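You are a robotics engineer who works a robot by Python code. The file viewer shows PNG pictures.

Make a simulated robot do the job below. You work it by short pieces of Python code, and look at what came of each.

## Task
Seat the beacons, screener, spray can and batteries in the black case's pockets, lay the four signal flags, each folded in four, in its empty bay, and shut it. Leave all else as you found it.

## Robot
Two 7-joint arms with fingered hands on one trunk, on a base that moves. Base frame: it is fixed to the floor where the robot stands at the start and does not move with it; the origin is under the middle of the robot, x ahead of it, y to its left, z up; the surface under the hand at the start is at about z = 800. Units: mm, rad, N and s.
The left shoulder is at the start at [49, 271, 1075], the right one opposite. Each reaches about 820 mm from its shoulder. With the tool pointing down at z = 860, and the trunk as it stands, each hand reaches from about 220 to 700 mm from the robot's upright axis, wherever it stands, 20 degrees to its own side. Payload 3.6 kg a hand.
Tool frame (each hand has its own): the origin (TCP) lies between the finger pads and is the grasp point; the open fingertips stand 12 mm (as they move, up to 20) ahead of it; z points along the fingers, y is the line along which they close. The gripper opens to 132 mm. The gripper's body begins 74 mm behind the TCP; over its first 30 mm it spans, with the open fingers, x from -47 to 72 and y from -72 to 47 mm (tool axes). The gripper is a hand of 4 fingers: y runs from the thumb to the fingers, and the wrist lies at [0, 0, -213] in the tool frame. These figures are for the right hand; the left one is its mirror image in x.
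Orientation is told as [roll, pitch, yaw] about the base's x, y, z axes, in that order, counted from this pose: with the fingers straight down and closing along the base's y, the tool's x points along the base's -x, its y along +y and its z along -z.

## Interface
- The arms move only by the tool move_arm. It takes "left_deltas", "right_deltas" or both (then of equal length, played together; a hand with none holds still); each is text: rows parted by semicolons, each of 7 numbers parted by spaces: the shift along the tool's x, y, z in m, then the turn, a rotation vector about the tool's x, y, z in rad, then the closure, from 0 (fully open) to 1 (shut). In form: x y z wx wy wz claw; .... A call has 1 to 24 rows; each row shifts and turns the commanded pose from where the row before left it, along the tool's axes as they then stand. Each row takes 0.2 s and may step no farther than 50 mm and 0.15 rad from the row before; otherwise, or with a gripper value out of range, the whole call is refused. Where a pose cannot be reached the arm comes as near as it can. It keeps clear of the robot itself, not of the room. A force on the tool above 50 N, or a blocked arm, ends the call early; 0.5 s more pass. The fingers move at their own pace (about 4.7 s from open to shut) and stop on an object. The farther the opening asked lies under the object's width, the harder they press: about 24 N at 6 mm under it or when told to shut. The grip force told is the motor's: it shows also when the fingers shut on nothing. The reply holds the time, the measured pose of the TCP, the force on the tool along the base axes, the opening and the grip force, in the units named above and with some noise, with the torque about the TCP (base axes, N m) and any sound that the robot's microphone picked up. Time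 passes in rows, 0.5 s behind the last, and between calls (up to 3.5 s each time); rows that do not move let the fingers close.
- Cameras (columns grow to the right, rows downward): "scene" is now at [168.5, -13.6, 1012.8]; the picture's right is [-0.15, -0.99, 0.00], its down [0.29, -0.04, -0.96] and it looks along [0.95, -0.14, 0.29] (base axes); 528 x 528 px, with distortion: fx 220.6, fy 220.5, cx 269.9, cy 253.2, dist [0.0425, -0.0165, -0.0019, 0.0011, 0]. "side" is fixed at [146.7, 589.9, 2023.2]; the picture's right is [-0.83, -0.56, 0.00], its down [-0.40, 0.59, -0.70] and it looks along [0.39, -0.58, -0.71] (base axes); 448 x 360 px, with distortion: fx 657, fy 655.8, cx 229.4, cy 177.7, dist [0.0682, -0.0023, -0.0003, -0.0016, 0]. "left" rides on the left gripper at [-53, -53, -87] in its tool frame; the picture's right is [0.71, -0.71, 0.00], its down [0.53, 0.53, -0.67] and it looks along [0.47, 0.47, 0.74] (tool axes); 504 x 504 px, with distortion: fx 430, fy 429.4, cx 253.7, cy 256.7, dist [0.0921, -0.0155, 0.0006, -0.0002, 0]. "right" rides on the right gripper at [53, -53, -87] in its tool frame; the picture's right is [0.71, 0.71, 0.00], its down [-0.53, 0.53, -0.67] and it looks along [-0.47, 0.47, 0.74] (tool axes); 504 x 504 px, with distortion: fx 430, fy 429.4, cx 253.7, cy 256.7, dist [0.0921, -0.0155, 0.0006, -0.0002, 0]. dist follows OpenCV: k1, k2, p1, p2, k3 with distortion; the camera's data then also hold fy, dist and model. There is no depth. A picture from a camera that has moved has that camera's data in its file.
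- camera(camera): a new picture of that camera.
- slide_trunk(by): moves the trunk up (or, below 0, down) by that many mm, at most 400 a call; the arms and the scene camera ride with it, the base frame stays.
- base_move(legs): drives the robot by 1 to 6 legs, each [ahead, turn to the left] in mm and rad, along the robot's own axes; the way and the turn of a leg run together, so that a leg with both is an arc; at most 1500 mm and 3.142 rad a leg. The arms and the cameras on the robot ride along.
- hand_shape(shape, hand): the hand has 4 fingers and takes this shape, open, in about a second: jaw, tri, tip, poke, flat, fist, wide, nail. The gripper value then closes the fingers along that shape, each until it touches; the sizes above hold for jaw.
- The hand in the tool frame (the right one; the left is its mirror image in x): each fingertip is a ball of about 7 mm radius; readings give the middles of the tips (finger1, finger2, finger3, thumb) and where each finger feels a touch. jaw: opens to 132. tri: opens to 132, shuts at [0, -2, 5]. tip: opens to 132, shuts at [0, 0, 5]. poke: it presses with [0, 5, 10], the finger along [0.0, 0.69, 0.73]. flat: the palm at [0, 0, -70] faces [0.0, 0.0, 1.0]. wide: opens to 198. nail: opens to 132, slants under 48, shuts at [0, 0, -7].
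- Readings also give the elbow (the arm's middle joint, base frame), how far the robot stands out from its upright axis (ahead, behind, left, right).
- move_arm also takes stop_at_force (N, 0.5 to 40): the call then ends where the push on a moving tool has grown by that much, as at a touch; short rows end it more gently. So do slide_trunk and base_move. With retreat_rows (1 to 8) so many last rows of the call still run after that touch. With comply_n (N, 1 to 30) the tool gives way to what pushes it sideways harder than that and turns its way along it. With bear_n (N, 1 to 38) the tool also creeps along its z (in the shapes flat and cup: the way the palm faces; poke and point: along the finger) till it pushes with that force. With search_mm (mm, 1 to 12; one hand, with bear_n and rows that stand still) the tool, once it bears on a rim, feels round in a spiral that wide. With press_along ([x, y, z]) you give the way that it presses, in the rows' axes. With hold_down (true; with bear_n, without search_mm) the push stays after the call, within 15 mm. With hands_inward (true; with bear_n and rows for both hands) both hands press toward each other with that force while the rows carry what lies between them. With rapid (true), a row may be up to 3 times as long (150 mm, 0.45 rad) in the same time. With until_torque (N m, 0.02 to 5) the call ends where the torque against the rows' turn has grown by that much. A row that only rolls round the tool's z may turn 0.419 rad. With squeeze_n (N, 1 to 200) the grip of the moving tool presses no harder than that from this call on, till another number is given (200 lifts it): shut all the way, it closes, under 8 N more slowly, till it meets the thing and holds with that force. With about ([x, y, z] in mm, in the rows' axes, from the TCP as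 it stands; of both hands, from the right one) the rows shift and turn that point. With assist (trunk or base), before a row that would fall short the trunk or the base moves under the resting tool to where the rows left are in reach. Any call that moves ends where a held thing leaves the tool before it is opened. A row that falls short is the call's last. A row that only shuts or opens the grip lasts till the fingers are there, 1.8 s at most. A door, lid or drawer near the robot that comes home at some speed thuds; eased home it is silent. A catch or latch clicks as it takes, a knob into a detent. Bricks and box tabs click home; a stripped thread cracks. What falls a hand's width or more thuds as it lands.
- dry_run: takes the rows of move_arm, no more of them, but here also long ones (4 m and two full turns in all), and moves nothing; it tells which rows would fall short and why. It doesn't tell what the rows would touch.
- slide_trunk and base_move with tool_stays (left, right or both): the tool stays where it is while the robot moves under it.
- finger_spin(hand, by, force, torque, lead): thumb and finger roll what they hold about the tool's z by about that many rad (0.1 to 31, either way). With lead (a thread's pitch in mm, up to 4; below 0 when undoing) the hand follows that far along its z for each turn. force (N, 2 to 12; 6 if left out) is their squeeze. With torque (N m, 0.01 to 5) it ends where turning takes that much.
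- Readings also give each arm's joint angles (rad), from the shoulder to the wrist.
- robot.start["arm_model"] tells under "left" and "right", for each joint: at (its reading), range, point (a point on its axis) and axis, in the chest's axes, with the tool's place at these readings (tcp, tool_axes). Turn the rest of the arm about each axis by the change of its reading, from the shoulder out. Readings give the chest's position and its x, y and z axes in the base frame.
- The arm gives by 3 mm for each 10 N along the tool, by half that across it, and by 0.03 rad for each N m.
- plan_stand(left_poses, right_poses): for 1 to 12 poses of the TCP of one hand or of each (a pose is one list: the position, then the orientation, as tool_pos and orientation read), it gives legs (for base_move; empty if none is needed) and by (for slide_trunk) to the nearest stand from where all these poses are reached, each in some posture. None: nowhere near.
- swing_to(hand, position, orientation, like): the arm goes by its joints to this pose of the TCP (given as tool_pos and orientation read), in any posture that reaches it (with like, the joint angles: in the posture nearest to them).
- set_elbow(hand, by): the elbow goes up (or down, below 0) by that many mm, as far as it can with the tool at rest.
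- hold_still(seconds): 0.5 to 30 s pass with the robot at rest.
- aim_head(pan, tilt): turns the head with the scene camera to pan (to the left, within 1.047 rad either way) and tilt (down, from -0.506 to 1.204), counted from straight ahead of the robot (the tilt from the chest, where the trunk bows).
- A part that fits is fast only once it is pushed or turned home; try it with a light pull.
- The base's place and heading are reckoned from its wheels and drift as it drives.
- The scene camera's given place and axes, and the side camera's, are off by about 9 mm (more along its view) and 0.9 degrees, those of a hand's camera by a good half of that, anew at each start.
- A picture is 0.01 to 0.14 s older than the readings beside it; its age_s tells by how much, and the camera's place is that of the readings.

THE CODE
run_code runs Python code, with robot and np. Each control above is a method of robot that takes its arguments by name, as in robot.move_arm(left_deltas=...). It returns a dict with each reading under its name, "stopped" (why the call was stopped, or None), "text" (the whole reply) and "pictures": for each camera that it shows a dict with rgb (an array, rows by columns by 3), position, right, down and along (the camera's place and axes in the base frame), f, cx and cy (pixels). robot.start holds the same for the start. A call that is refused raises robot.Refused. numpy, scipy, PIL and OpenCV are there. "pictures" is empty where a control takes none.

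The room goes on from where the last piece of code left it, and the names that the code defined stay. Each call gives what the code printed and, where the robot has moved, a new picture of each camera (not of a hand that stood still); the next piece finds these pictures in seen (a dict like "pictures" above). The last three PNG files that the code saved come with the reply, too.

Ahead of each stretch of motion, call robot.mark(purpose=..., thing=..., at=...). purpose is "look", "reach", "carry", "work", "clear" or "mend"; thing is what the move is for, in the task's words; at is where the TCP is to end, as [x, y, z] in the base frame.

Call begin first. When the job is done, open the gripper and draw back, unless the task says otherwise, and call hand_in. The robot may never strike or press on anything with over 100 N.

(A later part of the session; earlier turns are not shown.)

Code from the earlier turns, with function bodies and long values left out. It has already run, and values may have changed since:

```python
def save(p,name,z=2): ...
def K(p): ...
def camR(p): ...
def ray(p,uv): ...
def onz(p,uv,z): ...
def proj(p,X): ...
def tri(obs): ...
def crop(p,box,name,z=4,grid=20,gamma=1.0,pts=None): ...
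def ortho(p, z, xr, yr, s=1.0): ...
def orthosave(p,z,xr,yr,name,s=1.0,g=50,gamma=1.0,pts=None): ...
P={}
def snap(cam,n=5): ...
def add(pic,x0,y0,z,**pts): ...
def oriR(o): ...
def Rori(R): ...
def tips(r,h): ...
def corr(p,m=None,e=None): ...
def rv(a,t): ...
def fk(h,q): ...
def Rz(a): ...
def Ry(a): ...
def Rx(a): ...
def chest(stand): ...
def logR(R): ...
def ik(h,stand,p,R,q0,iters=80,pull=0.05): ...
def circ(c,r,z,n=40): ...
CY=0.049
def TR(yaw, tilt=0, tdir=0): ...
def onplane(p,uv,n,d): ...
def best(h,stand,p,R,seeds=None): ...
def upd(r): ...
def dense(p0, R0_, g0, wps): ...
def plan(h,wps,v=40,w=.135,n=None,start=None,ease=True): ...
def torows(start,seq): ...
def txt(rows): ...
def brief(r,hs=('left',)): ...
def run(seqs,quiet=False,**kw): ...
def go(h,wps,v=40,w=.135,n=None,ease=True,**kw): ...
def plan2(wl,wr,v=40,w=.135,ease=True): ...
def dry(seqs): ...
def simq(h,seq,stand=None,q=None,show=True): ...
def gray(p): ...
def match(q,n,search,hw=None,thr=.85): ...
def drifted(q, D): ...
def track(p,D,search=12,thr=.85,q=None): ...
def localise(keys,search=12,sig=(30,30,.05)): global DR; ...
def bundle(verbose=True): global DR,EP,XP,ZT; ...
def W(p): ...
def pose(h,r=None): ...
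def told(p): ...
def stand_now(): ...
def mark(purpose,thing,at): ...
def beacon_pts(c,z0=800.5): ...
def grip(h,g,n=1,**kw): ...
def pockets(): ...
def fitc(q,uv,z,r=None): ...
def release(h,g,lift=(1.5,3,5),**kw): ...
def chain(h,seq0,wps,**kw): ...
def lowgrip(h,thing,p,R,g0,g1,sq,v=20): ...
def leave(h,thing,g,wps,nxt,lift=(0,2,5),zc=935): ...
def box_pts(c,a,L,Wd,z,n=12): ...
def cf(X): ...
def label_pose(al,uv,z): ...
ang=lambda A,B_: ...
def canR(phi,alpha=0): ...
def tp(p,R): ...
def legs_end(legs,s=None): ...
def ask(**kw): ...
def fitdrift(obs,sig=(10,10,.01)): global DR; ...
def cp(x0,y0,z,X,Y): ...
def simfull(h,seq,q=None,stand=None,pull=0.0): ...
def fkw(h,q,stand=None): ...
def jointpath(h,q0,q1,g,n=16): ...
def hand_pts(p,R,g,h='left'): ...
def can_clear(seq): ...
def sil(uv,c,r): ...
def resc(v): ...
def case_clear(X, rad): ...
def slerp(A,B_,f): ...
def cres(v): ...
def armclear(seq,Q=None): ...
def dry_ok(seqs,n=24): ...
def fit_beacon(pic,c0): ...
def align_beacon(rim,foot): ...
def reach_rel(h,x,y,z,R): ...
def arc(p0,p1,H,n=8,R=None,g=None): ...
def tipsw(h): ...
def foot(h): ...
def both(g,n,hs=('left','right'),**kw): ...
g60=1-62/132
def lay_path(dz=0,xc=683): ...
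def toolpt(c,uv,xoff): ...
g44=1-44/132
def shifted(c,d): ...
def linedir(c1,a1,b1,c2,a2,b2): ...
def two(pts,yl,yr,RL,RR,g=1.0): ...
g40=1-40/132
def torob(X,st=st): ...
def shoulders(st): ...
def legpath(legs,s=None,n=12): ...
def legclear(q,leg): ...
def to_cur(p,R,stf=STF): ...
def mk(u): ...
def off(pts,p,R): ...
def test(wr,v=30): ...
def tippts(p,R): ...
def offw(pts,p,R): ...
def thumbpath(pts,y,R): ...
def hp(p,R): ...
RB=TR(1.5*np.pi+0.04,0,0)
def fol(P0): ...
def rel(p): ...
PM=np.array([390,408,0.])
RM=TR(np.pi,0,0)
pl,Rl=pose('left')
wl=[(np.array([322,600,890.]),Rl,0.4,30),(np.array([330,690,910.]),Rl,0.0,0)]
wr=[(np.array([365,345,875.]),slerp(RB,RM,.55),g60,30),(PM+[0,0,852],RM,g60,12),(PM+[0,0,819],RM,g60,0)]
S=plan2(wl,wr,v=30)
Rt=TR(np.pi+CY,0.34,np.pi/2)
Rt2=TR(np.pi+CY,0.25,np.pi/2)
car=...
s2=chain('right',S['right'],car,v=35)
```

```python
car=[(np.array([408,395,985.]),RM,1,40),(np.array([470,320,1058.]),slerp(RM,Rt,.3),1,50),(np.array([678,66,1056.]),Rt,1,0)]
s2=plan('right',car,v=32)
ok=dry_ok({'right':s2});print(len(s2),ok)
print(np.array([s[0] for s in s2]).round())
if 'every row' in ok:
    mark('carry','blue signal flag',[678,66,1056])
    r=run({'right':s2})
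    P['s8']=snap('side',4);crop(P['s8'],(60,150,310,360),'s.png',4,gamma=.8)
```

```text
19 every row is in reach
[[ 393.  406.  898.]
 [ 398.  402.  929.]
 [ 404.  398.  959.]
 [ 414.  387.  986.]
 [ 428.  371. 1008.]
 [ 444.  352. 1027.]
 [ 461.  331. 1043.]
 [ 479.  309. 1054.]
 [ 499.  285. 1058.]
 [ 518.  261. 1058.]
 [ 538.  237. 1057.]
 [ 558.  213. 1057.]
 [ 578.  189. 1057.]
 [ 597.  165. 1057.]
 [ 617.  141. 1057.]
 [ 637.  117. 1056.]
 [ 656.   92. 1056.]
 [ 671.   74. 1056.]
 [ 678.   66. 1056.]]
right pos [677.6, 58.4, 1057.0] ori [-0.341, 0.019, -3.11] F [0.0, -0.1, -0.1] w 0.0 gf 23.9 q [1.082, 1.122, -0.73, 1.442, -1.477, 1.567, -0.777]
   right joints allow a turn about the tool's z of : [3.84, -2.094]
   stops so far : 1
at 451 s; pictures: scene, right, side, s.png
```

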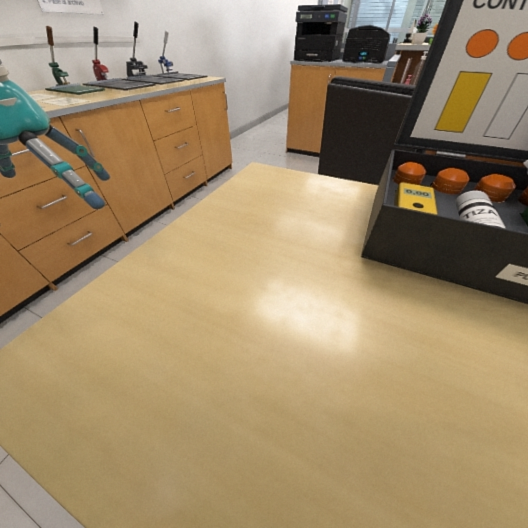

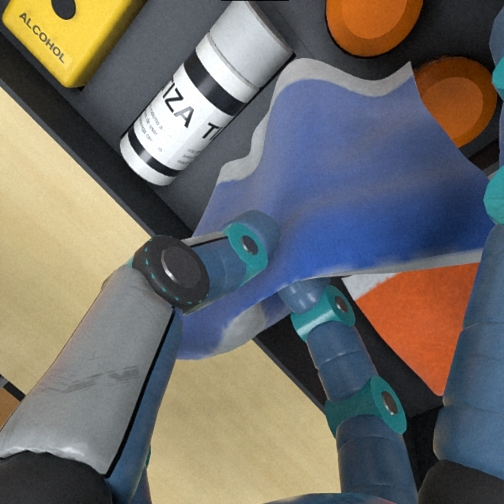

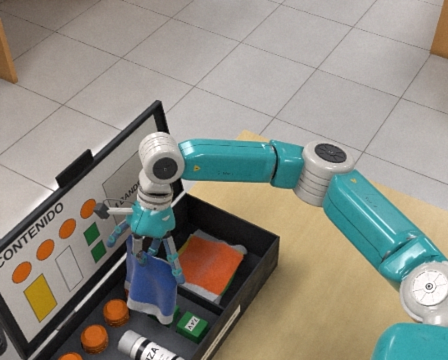

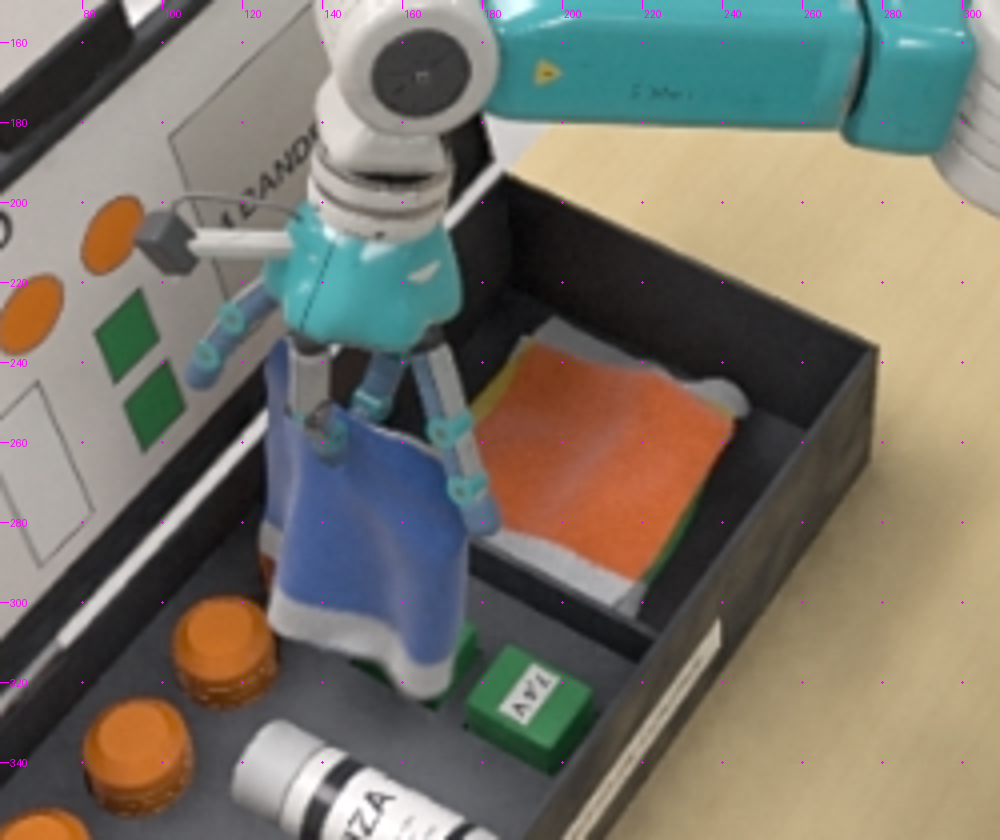

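```python
mark('look','blue signal flag',[678,66,1056])
r=upd(robot.aim_head(pan=-0.7,tilt=0.55))
P['a9']=snap('scene',4);P['r9']=snap('right',3);P['s9']=snap('side',4)
crop(P['a9'],(110,90,440,380),'a.png',3,gamma=.7)
crop(P['s9'],(110,220,200,340),'s.png',8,gamma=.7,grid=10)
```

```text
at 453 s; pictures: scene, side, a.png, s.png
```

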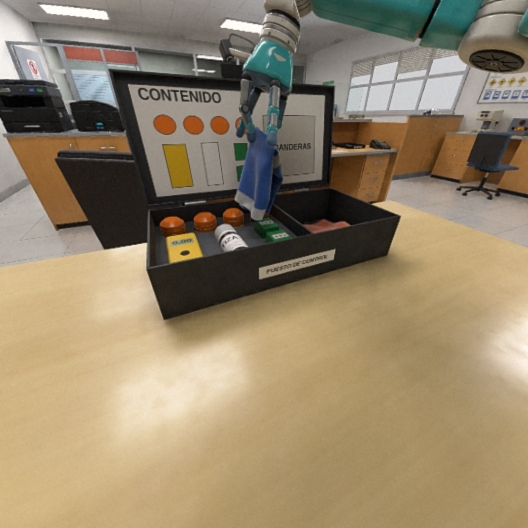

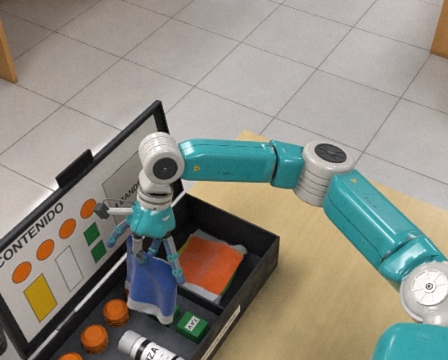

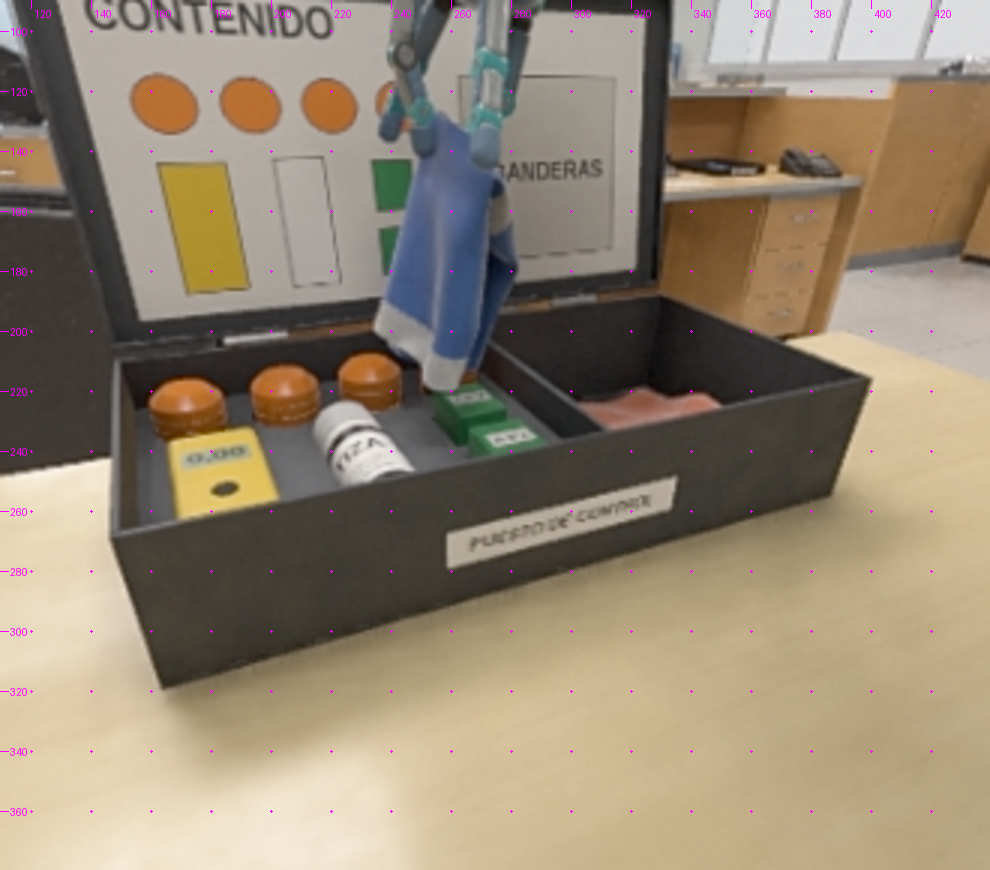

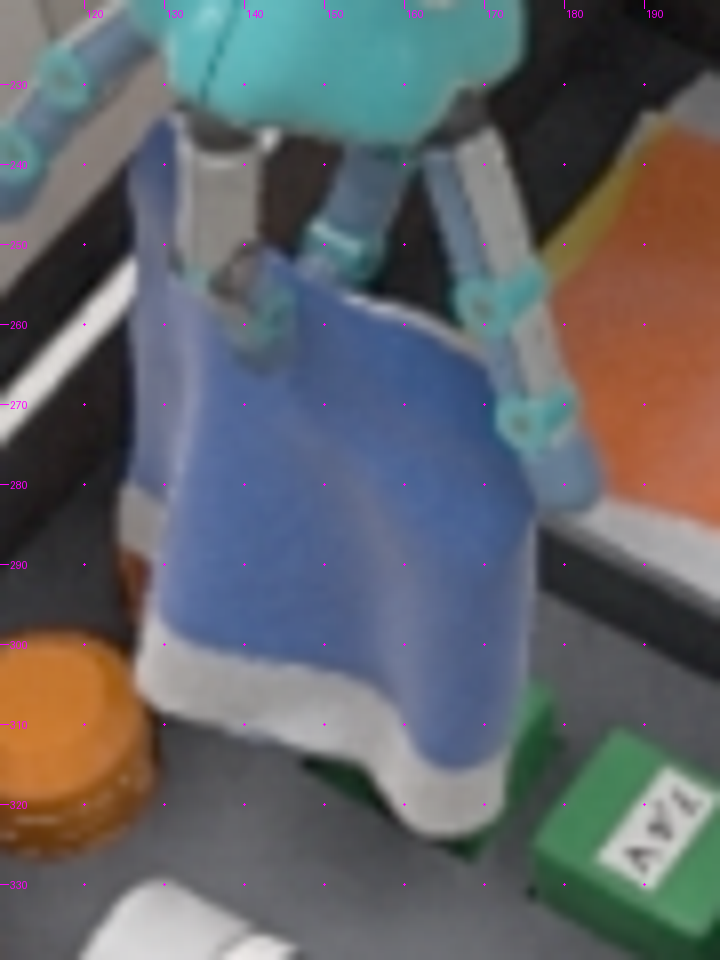

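```python
A=W('a9');B=W('s9')
print(tri([(A,(257,219)),(B,(165,323))]));print(tri([(A,(234,198)),(B,(127,305))]))
print(tri([(A,(254,127)),(B,(130,234))]))
print('stack far right',tri([(A,(324,219)),(B,(198,229))]))
for uv in [(198,229),(246,250),(215,302),(162,268)]: print(onz(B,uv,850).round())
sw=[(np.array([680,52,1036.]),Rt,1,10),(np.array([680,28,1008.]),Rt,1,15),(np.array([682,-30,960.]),Rt,1,20),(np.array([684,-100,926.]),Rt,1,20),(np.array([686,-141,908.]),Rt2,1,0)]
s2=plan('right',sw,v=20)
print(len(s2),dry_ok({'right':s2}))
```

```text
(array([627.614,  80.972, 916.7  ]), [np.float64(2.166243586265482), np.float64(2.166243586265412)])
(array([702.302, 104.581, 940.35 ]), [np.float64(1.0700744563682714), np.float64(1.0700744563682354)])
(array([ 731.292,   43.794, 1071.447]), [np.float64(3.3132023846252827), np.float64(3.3132023846251526)])
stack far right (array([ 762.913, -193.668,  826.184]), [np.float64(9.464919166010406), np.float64(9.464919166010512)])
[ 748. -188.  850.]
[ 622. -198.  850.]
[601. -46. 850.]
[748. -53. 850.]
15 every row is in reach
at 453 s; pictures: scene, side
```

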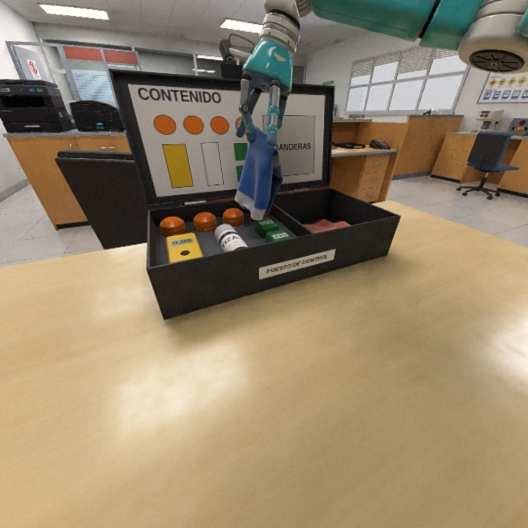

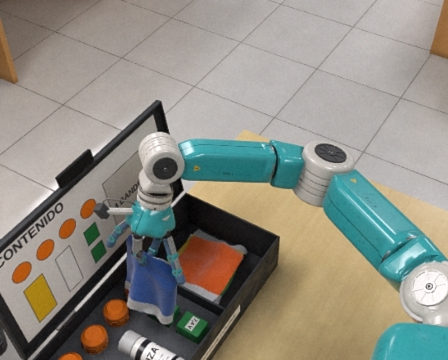

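```python
mark('carry','blue signal flag',[686,-141,908])
r=run({'right':s2})
P['a10']=snap('scene',4);P['s10']=snap('side',4)
crop(P['a10'],(240,140,420,280),'a.png',5,gamma=.7)
crop(P['s10'],(130,180,290,330),'s.png',6,gamma=.7)
```

```text
right pos [683.5, -147.5, 907.8] ori [-0.253, 0.007, -3.107] F [-0.2, 0.4, -0.1] w 0.0 gf 24.1 q [0.703, 1.274, -0.724, 1.176, -1.459, 1.381, -1.337]
   right joints allow a turn about the tool's z of : [4.363, -1.571]
   stops so far : 1
at 456 s; pictures: scene, right, side, a.png, s.png
```

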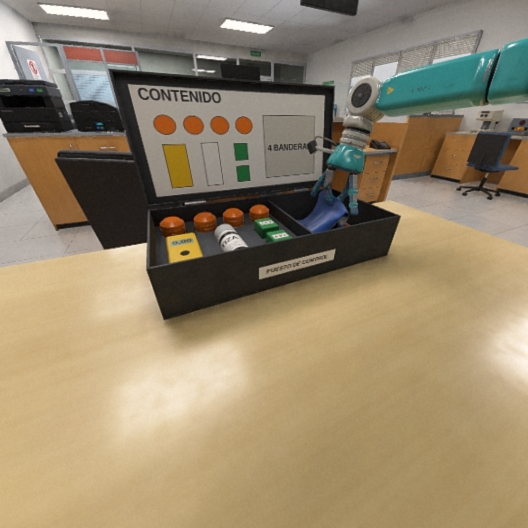

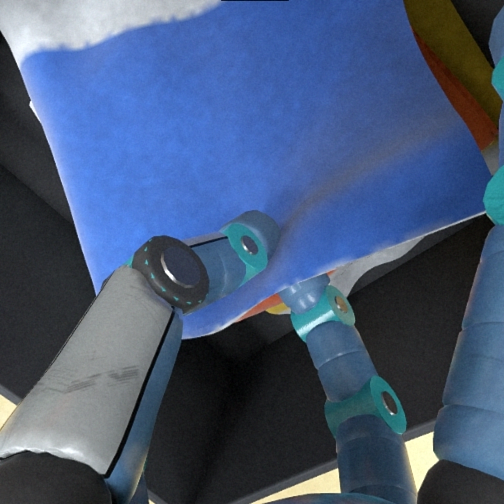

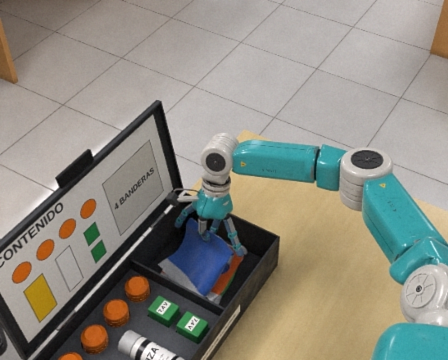

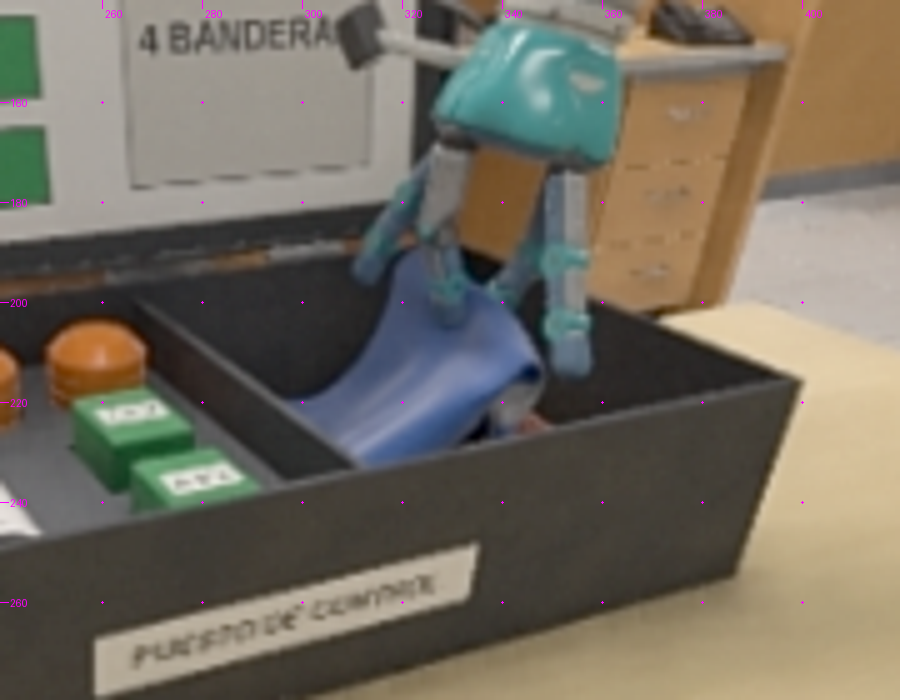

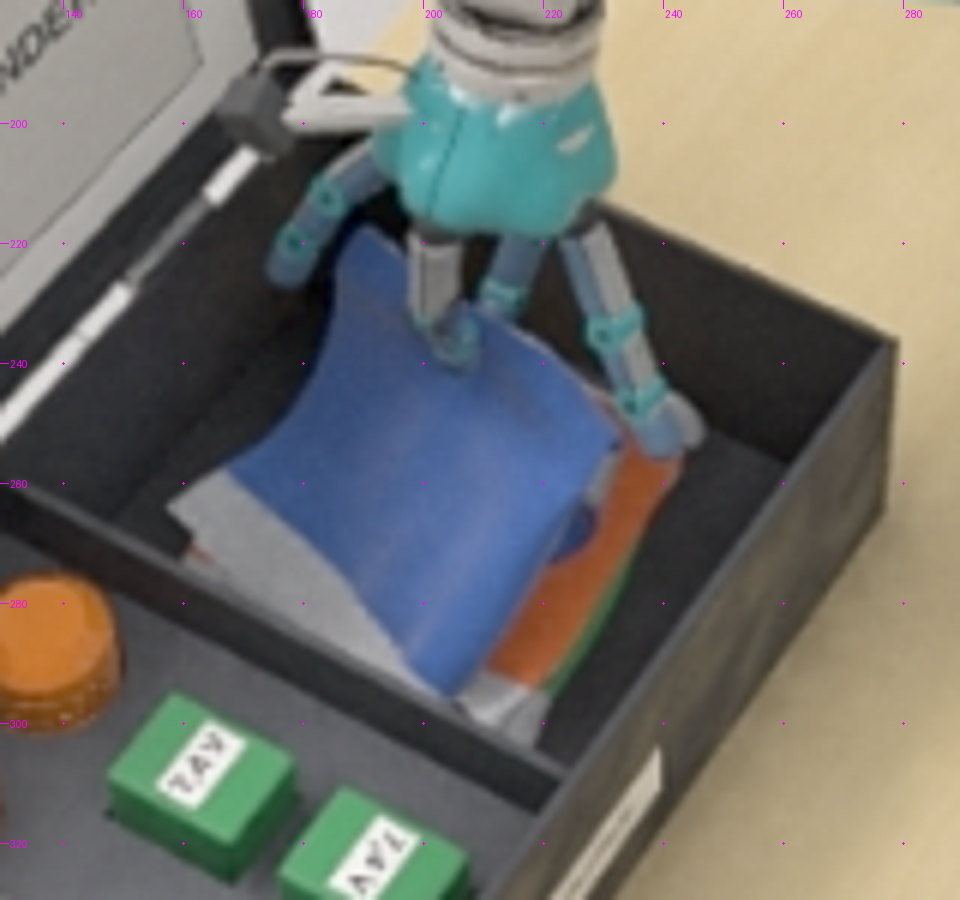

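```python
Rt3=TR(np.pi+CY,0.22,np.pi/2)
s2=plan('right',[(np.array([685,-154,896.]),Rt3,1,6),(np.array([685,-158,876.]),Rt3,1,0)],v=6)
print(len(s2),dry_ok({'right':s2}))
mark('carry','blue signal flag',[685,-158,876])
r=run({'right':s2},stop_at_force=3)
P['a11']=snap('scene',4);P['s11']=snap('side',4)
crop(P['a11'],(240,140,420,280),'a.png',5,gamma=.7)
crop(P['s11'],(130,180,290,330),'s.png',6,gamma=.7)
```

```text
8 every row is in reach
right pos [681.9, -165.8, 876.4] ori [-0.216, 0.018, -3.105] F [0.0, -0.1, 0.1] w 0.0 gf 23.8 q [0.667, 1.253, -0.745, 1.134, -1.494, 1.323, -1.382]
   right joints allow a turn about the tool's z of : [4.363, -1.571]
   stops so far : 1
at 459 s; pictures: scene, right, side, a.png, s.png
```

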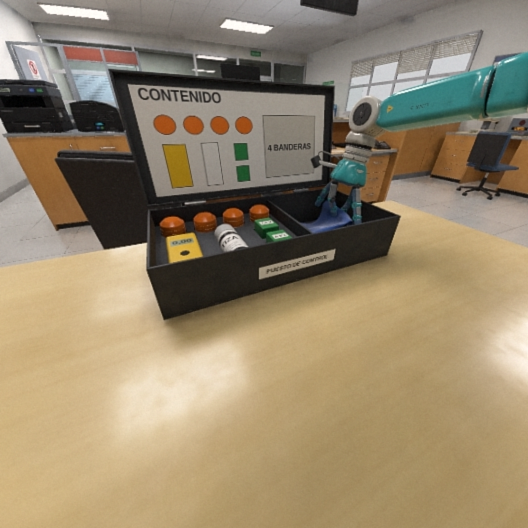

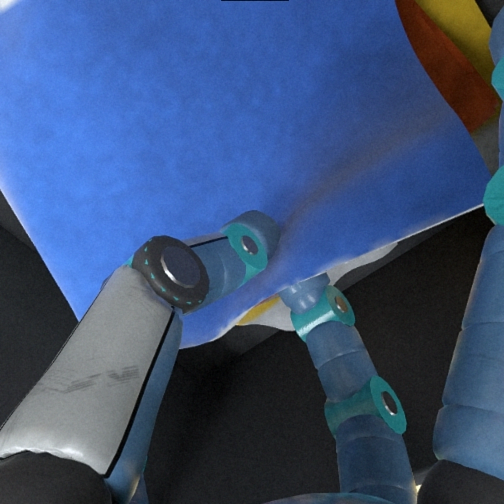

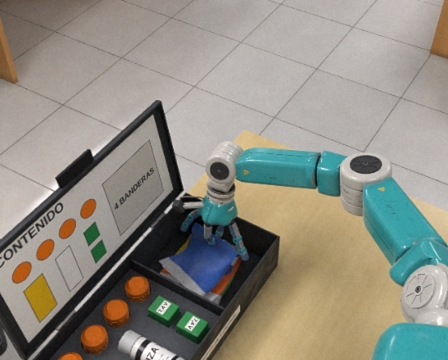

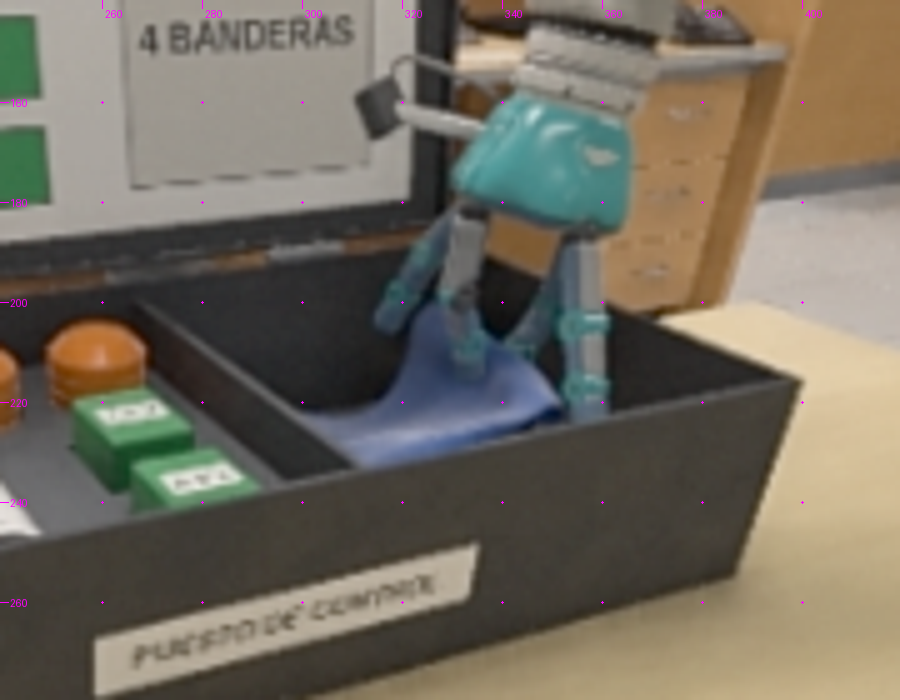

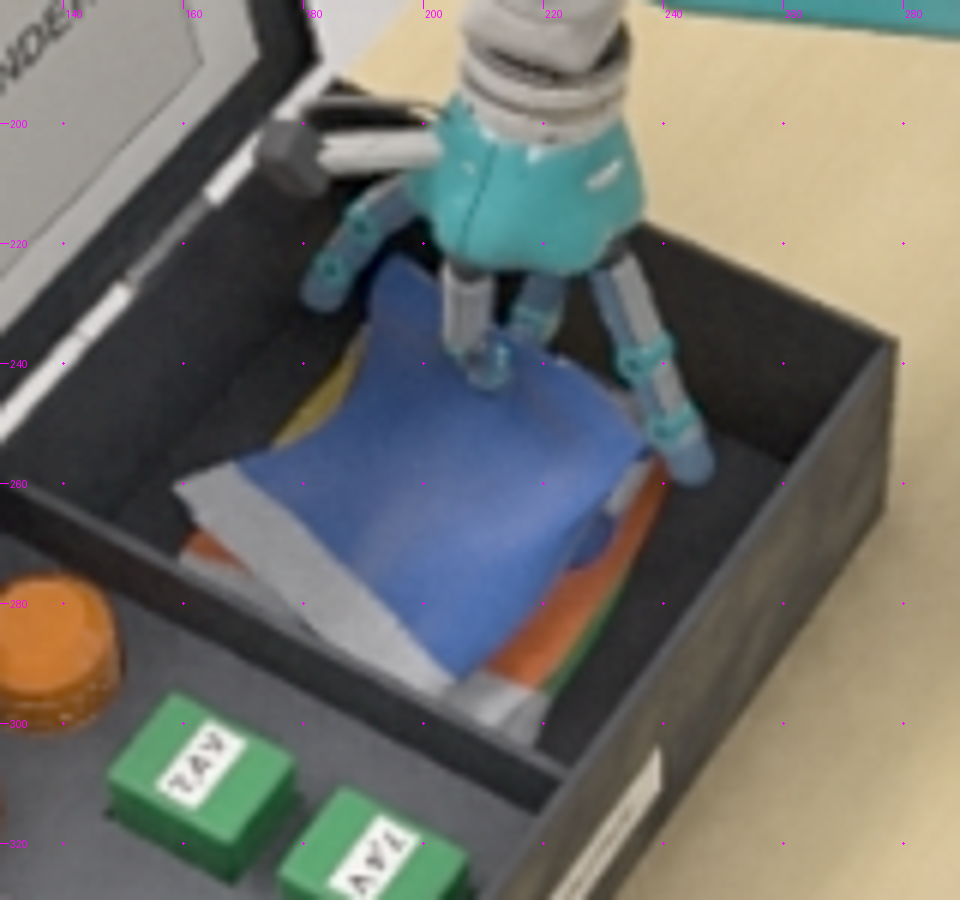

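```python
mark('clear','blue signal flag',[680,-150,985])
grip('right',g40,1)
r=go('right',[(np.array([685,-158,900.]),Rt3,g40,10),(np.array([680,-150,985.]),Rt3,g40,0)],v=22)
P['a12']=snap('scene',4);P['s12']=snap('side',4);P['r12']=snap('right',3)
crop(P['a12'],(240,140,420,280),'a.png',5,gamma=.7)
crop(P['s12'],(130,180,290,330),'s.png',6,gamma=.7)
save(P['r12'],'r.png',2)
```

```text
right pos [681.9, -165.6, 876.6] ori [-0.216, 0.018, -3.105] F [0.0, 0.1, 0.1] w 40.2 gf 0.0 q [0.667, 1.253, -0.745, 1.136, -1.494, 1.323, -1.382]
   left_mean force : [0.26, -0.44, -0.52]
   right_mean force : [0.06, 0.06, 0.12]
   right joints allow a turn about the tool's z of : [4.363, -1.571]
   stops so far : 1
tips [[96.6, 0.6, -9.0], [-0.1, 27.8, 4.9], [-93.0, 0.6, -6.0], [-0.4, -27.0, 5.0]]
right pos [677.6, -157.2, 984.5] ori [-0.22, 0.009, -3.105] F [-0.1, 0.2, 0.0] w 40.2 gf 0.0 q [0.778, 1.393, -0.695, 1.271, -1.424, 1.506, -1.272]
   right joints allow a turn about the tool's z of : [4.189, -1.745]
   stops so far : 1
at 462 s; pictures: scene, right, side, a.png, s.png, r.png
```

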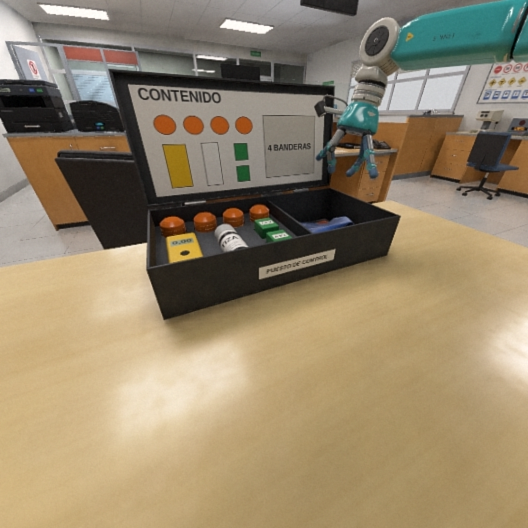

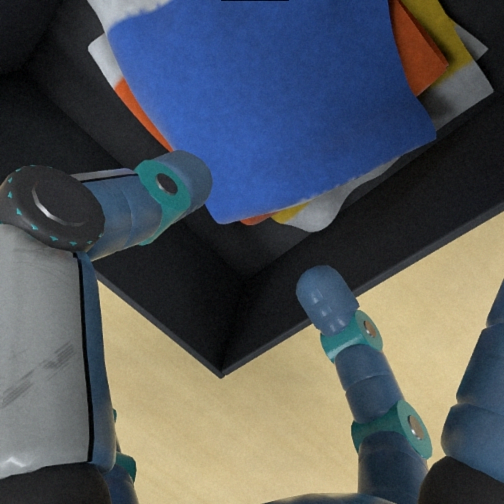

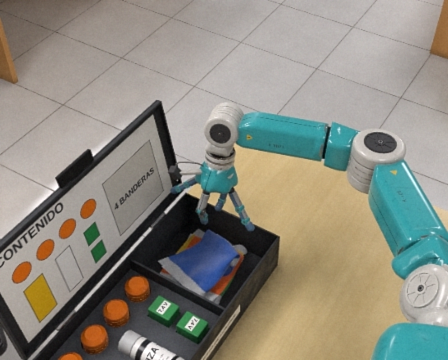

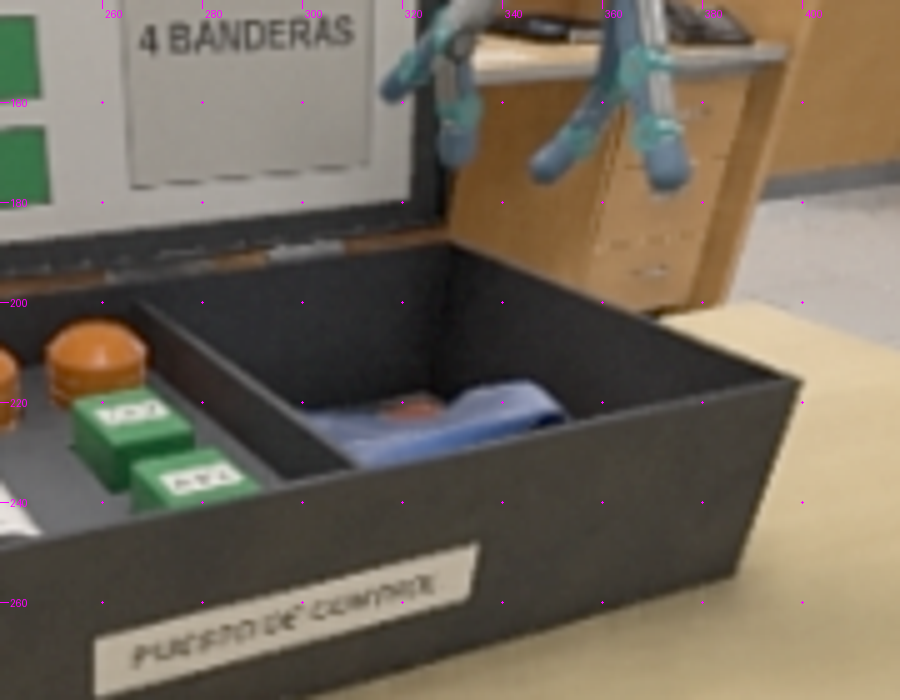

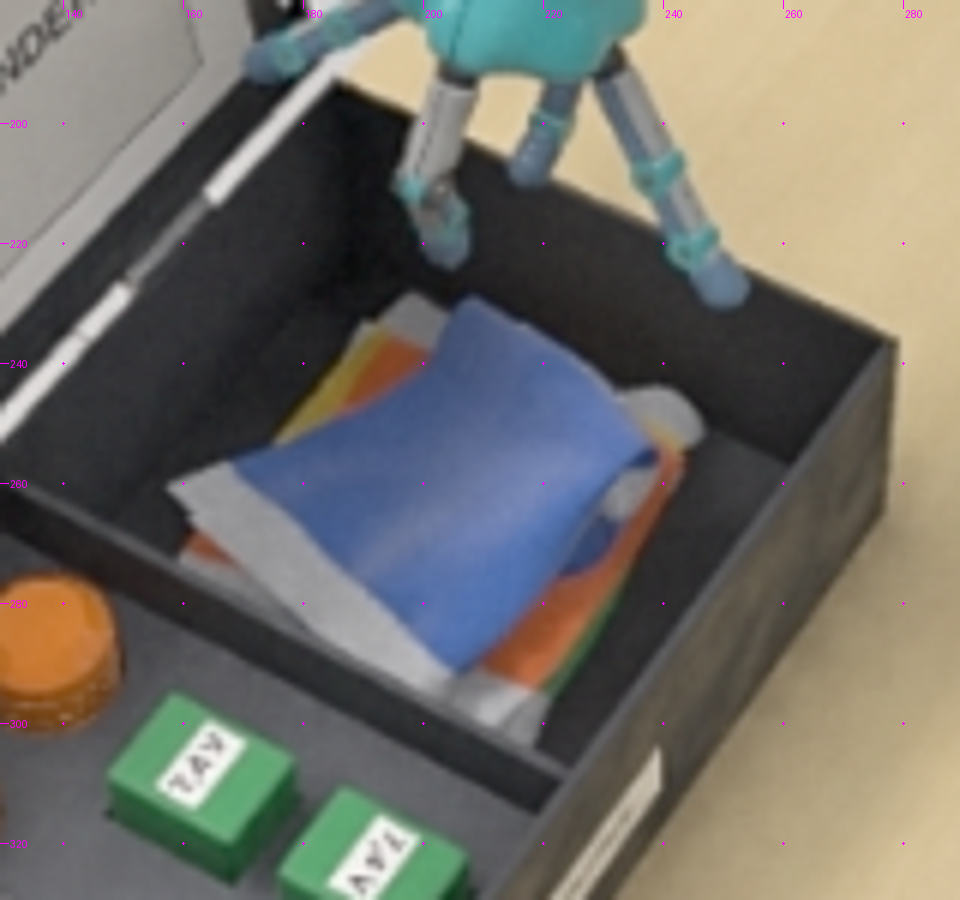

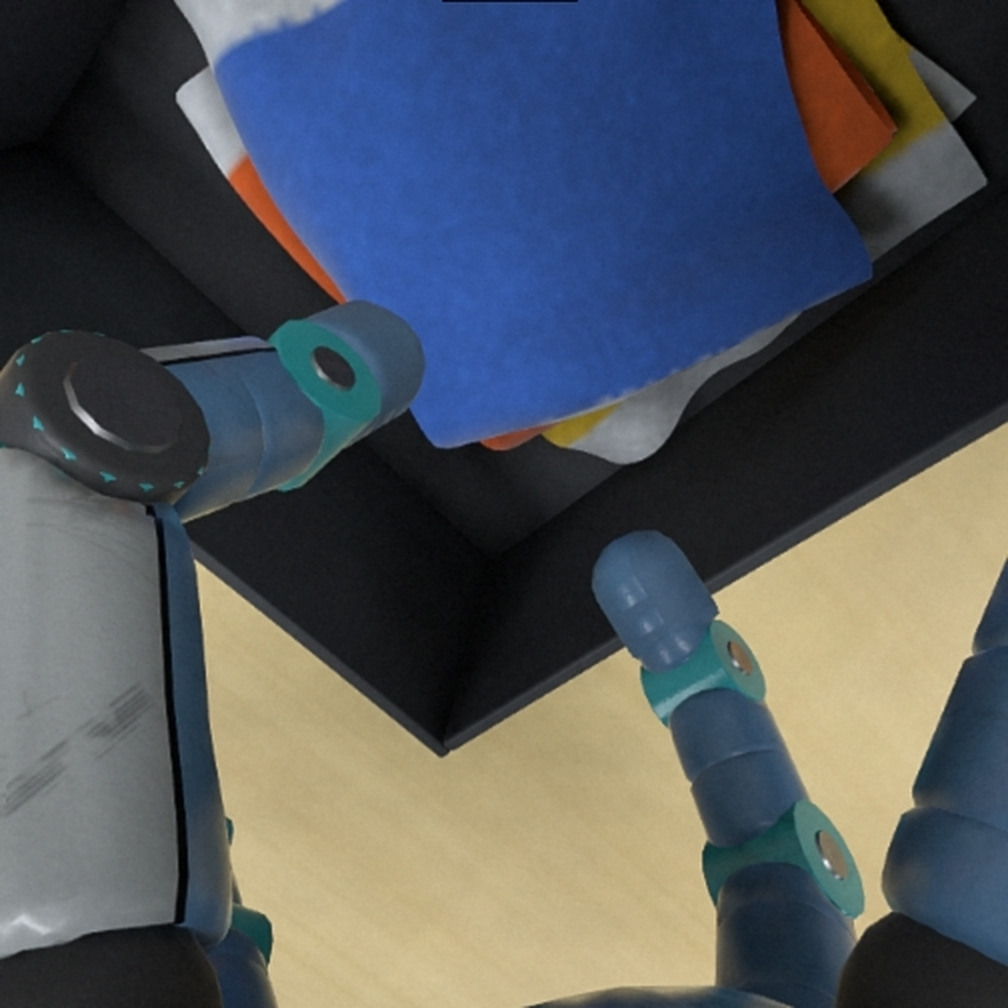

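```python
A=W('a12');B=W('s12');C=W('r12')
print('near fold',tri([(B,(238,255)),(C,(220,223))]))
print('far fold',tri([(B,(207,229)),(C,(435,134))]))
print('near grey bnd',tri([(B,(205.5,291)),(C,(108,32))]))
print('red near end',tri([(B,(217,294)),(C,(115,89))]))
P['s13']=snap('side',16)
crop(P['s13'],(190,235,255,310),'s.png',14,gamma=.6,grid=10)
crop(P['s13'],(150,225,225,300),'s2.png',13,gamma=.6,grid=10)
P['a13']=snap('scene',16)
crop(P['a13'],(290,200,365,245),'a.png',14,gamma=.6,grid=10)
```

```text
near fold (array([ 619.787, -163.24 ,  872.517]), [np.float64(1.381626949891646), np.float64(1.3816269498916676)])
far fold (array([ 735.042, -205.241,  841.172]), [np.float64(0.09625149822097549), np.float64(0.09625149822113385)])
near grey bnd (array([635.035, -56.653, 848.919]), [np.float64(1.4586756288870952), np.float64(1.4586756288870109)])
red near end (array([612.74 , -72.211, 838.731]), [np.float64(1.4274217618555036), np.float64(1.4274217618551692)])
at 462 s; pictures: s.png, s2.png, a.png
```

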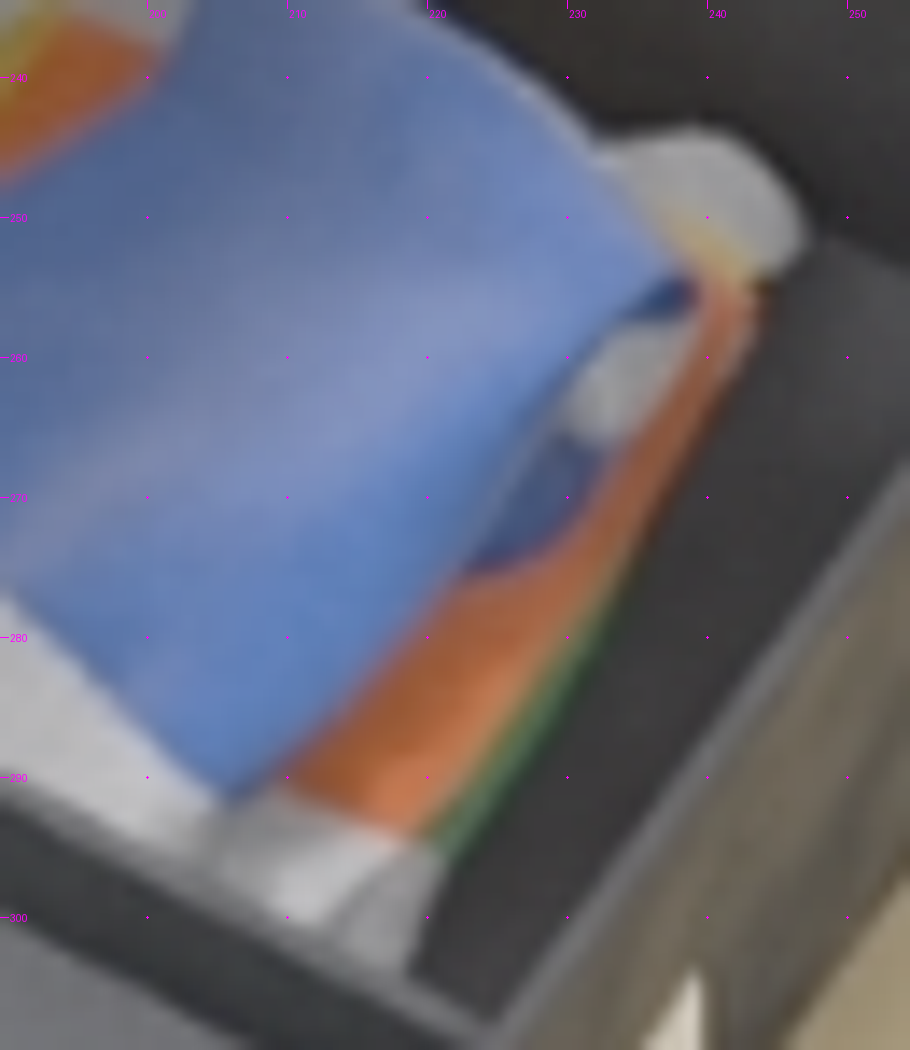

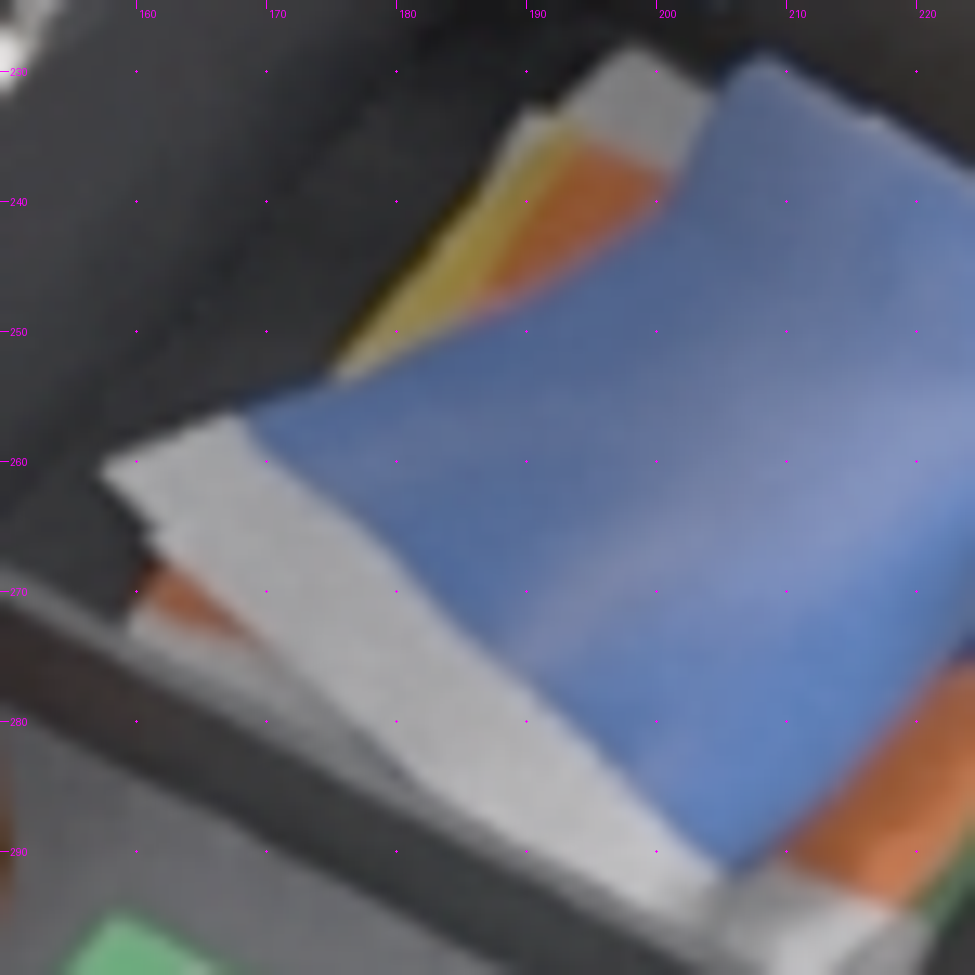

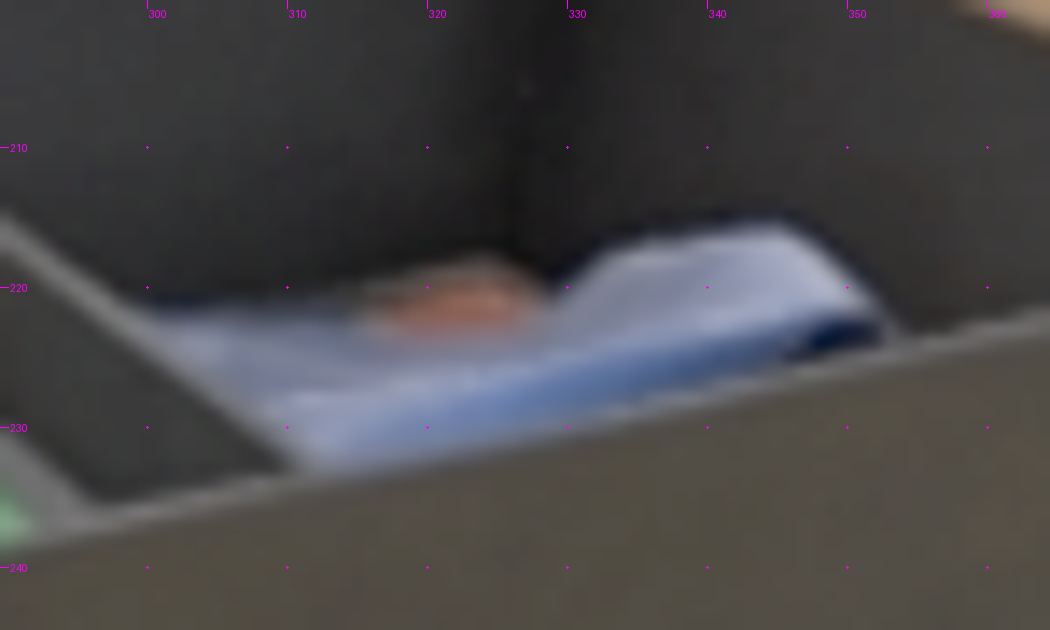

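```python
Rlook=TR(1.5*np.pi+CY,0.35,CY)
p0,R0_=pose('right')
s2=plan('right',[(np.array([600,-120,985.]),slerp(R0_,Rlook,.6),g44,30),(np.array([545,-103,953.]),Rlook,g44,0)],v=30)
print(len(s2),dry_ok({'right':s2}))
for p,R,_ in s2: print(p.round(),np.round(case_clear(hp(p,R),9),1))
Q,E,PT=simfull('right',s2);print(Q[-1].round(2),np.max(E),PT[-1,3].round())
print([ (round(j['range'][0],2),round(j['range'][1],2)) for j in (robot.start['arm_model']['right']['joints'] if isinstance(robot.start['arm_model']['right'],dict) and 'joints' in robot.start['arm_model']['right'] else [])] or robot.start['arm_model']['right'])
crop(P['s13'],(30,90,180,230),'s.png',7,gamma=.55,grid=10)
crop(P['a13'],(195,45,285,105),'a.png',11,gamma=.45,grid=10)
for k in ('tabTL','tabTR','lidTR','FRT','FLT'): print(k,XP[k].round(1))
```

```text
14 every row is in reach
[ 675. -148.  985.] [58.9 40.2]
[ 664. -144.  985.] [60.1 52.9]
[ 654. -140.  985.] [61.4 67. ]
[ 643. -136.  985.] [62.8 82.4]
[ 632. -132.  985.] [64.2 99.1]
[ 622. -128.  985.] [ 64.1 117. ]
[ 611. -124.  985.] [ 62.7 135.9]
[ 600. -120.  984.] [ 60.3 155.5]
[ 590. -117.  979.] [ 54.  175.4]
[ 579. -113.  973.] [ 46.4 195.6]
[ 568. -110.  966.] [ 40.8 208. ]
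[ 557. -107.  960.] [ 38.5 217.2]
[ 549. -104.  955.] [ 38.9 224.4]
[ 545. -103.  953.] [ 39.7 227.9]
[ 0.39  1.83 -0.71  2.31 -1.97  0.97 -1.96] 0.00014468863288042398 [ 319. -319. 1276.]
{'at': [2.76268, 0.86865, -1.82841, 1.36956, -0.50929, 1.84394, 2.58989], 'range': [[-1.15192, 2.96706], [-0.40143, 2.56563], [-2.56563, 2.56563], [0.03491, 2.51327], [-2.86234, 2.86234], [-2.00713, 2.00713], [-3.00197, 3.00197]], 'point': [[19.1, -214.6, 1.4], [26.5, -271.2, 38.5], [55.7, -297.7, 123.4], [136.1, -333.5, 325.4], [187.0, -271.3, 379.1], [281.6, -110.9, 439.9], [286.2, -111.0, 385.1]], 'axis': [[-0.0002, -0.9553, 0.2955], [0.9293, -0.1093, -0.3528], [0.3111, -0.2832, 0.9072], [-0.8479, 0.3485, 0.3995], [0.4829, 0.8189, 0.3104], [-0.847, 0.5267, -0.0718], [0.0837, -0.0012, -0.9965]], 'slides': [False, False, False, False, False, False, False], 'tcp': [299.4, -111.2, 227.8], 'tool_axes': [[-0.9965, 0.003, -0.0837], [0.0031, 1.0, -0.0009], [0.0837, -0.0012, -0.9965]]}
tabTL [ 855.7   78.9 1179.8]
tabTR [ 857.7   -9.  1180.7]
lidTR [ 860.7 -220.1 1155.3]
FRT [ 562.3 -233.2  905.6]
FLT [538.  274.2 905.5]
at 462 s; pictures: scene, side, s.png, a.png
```

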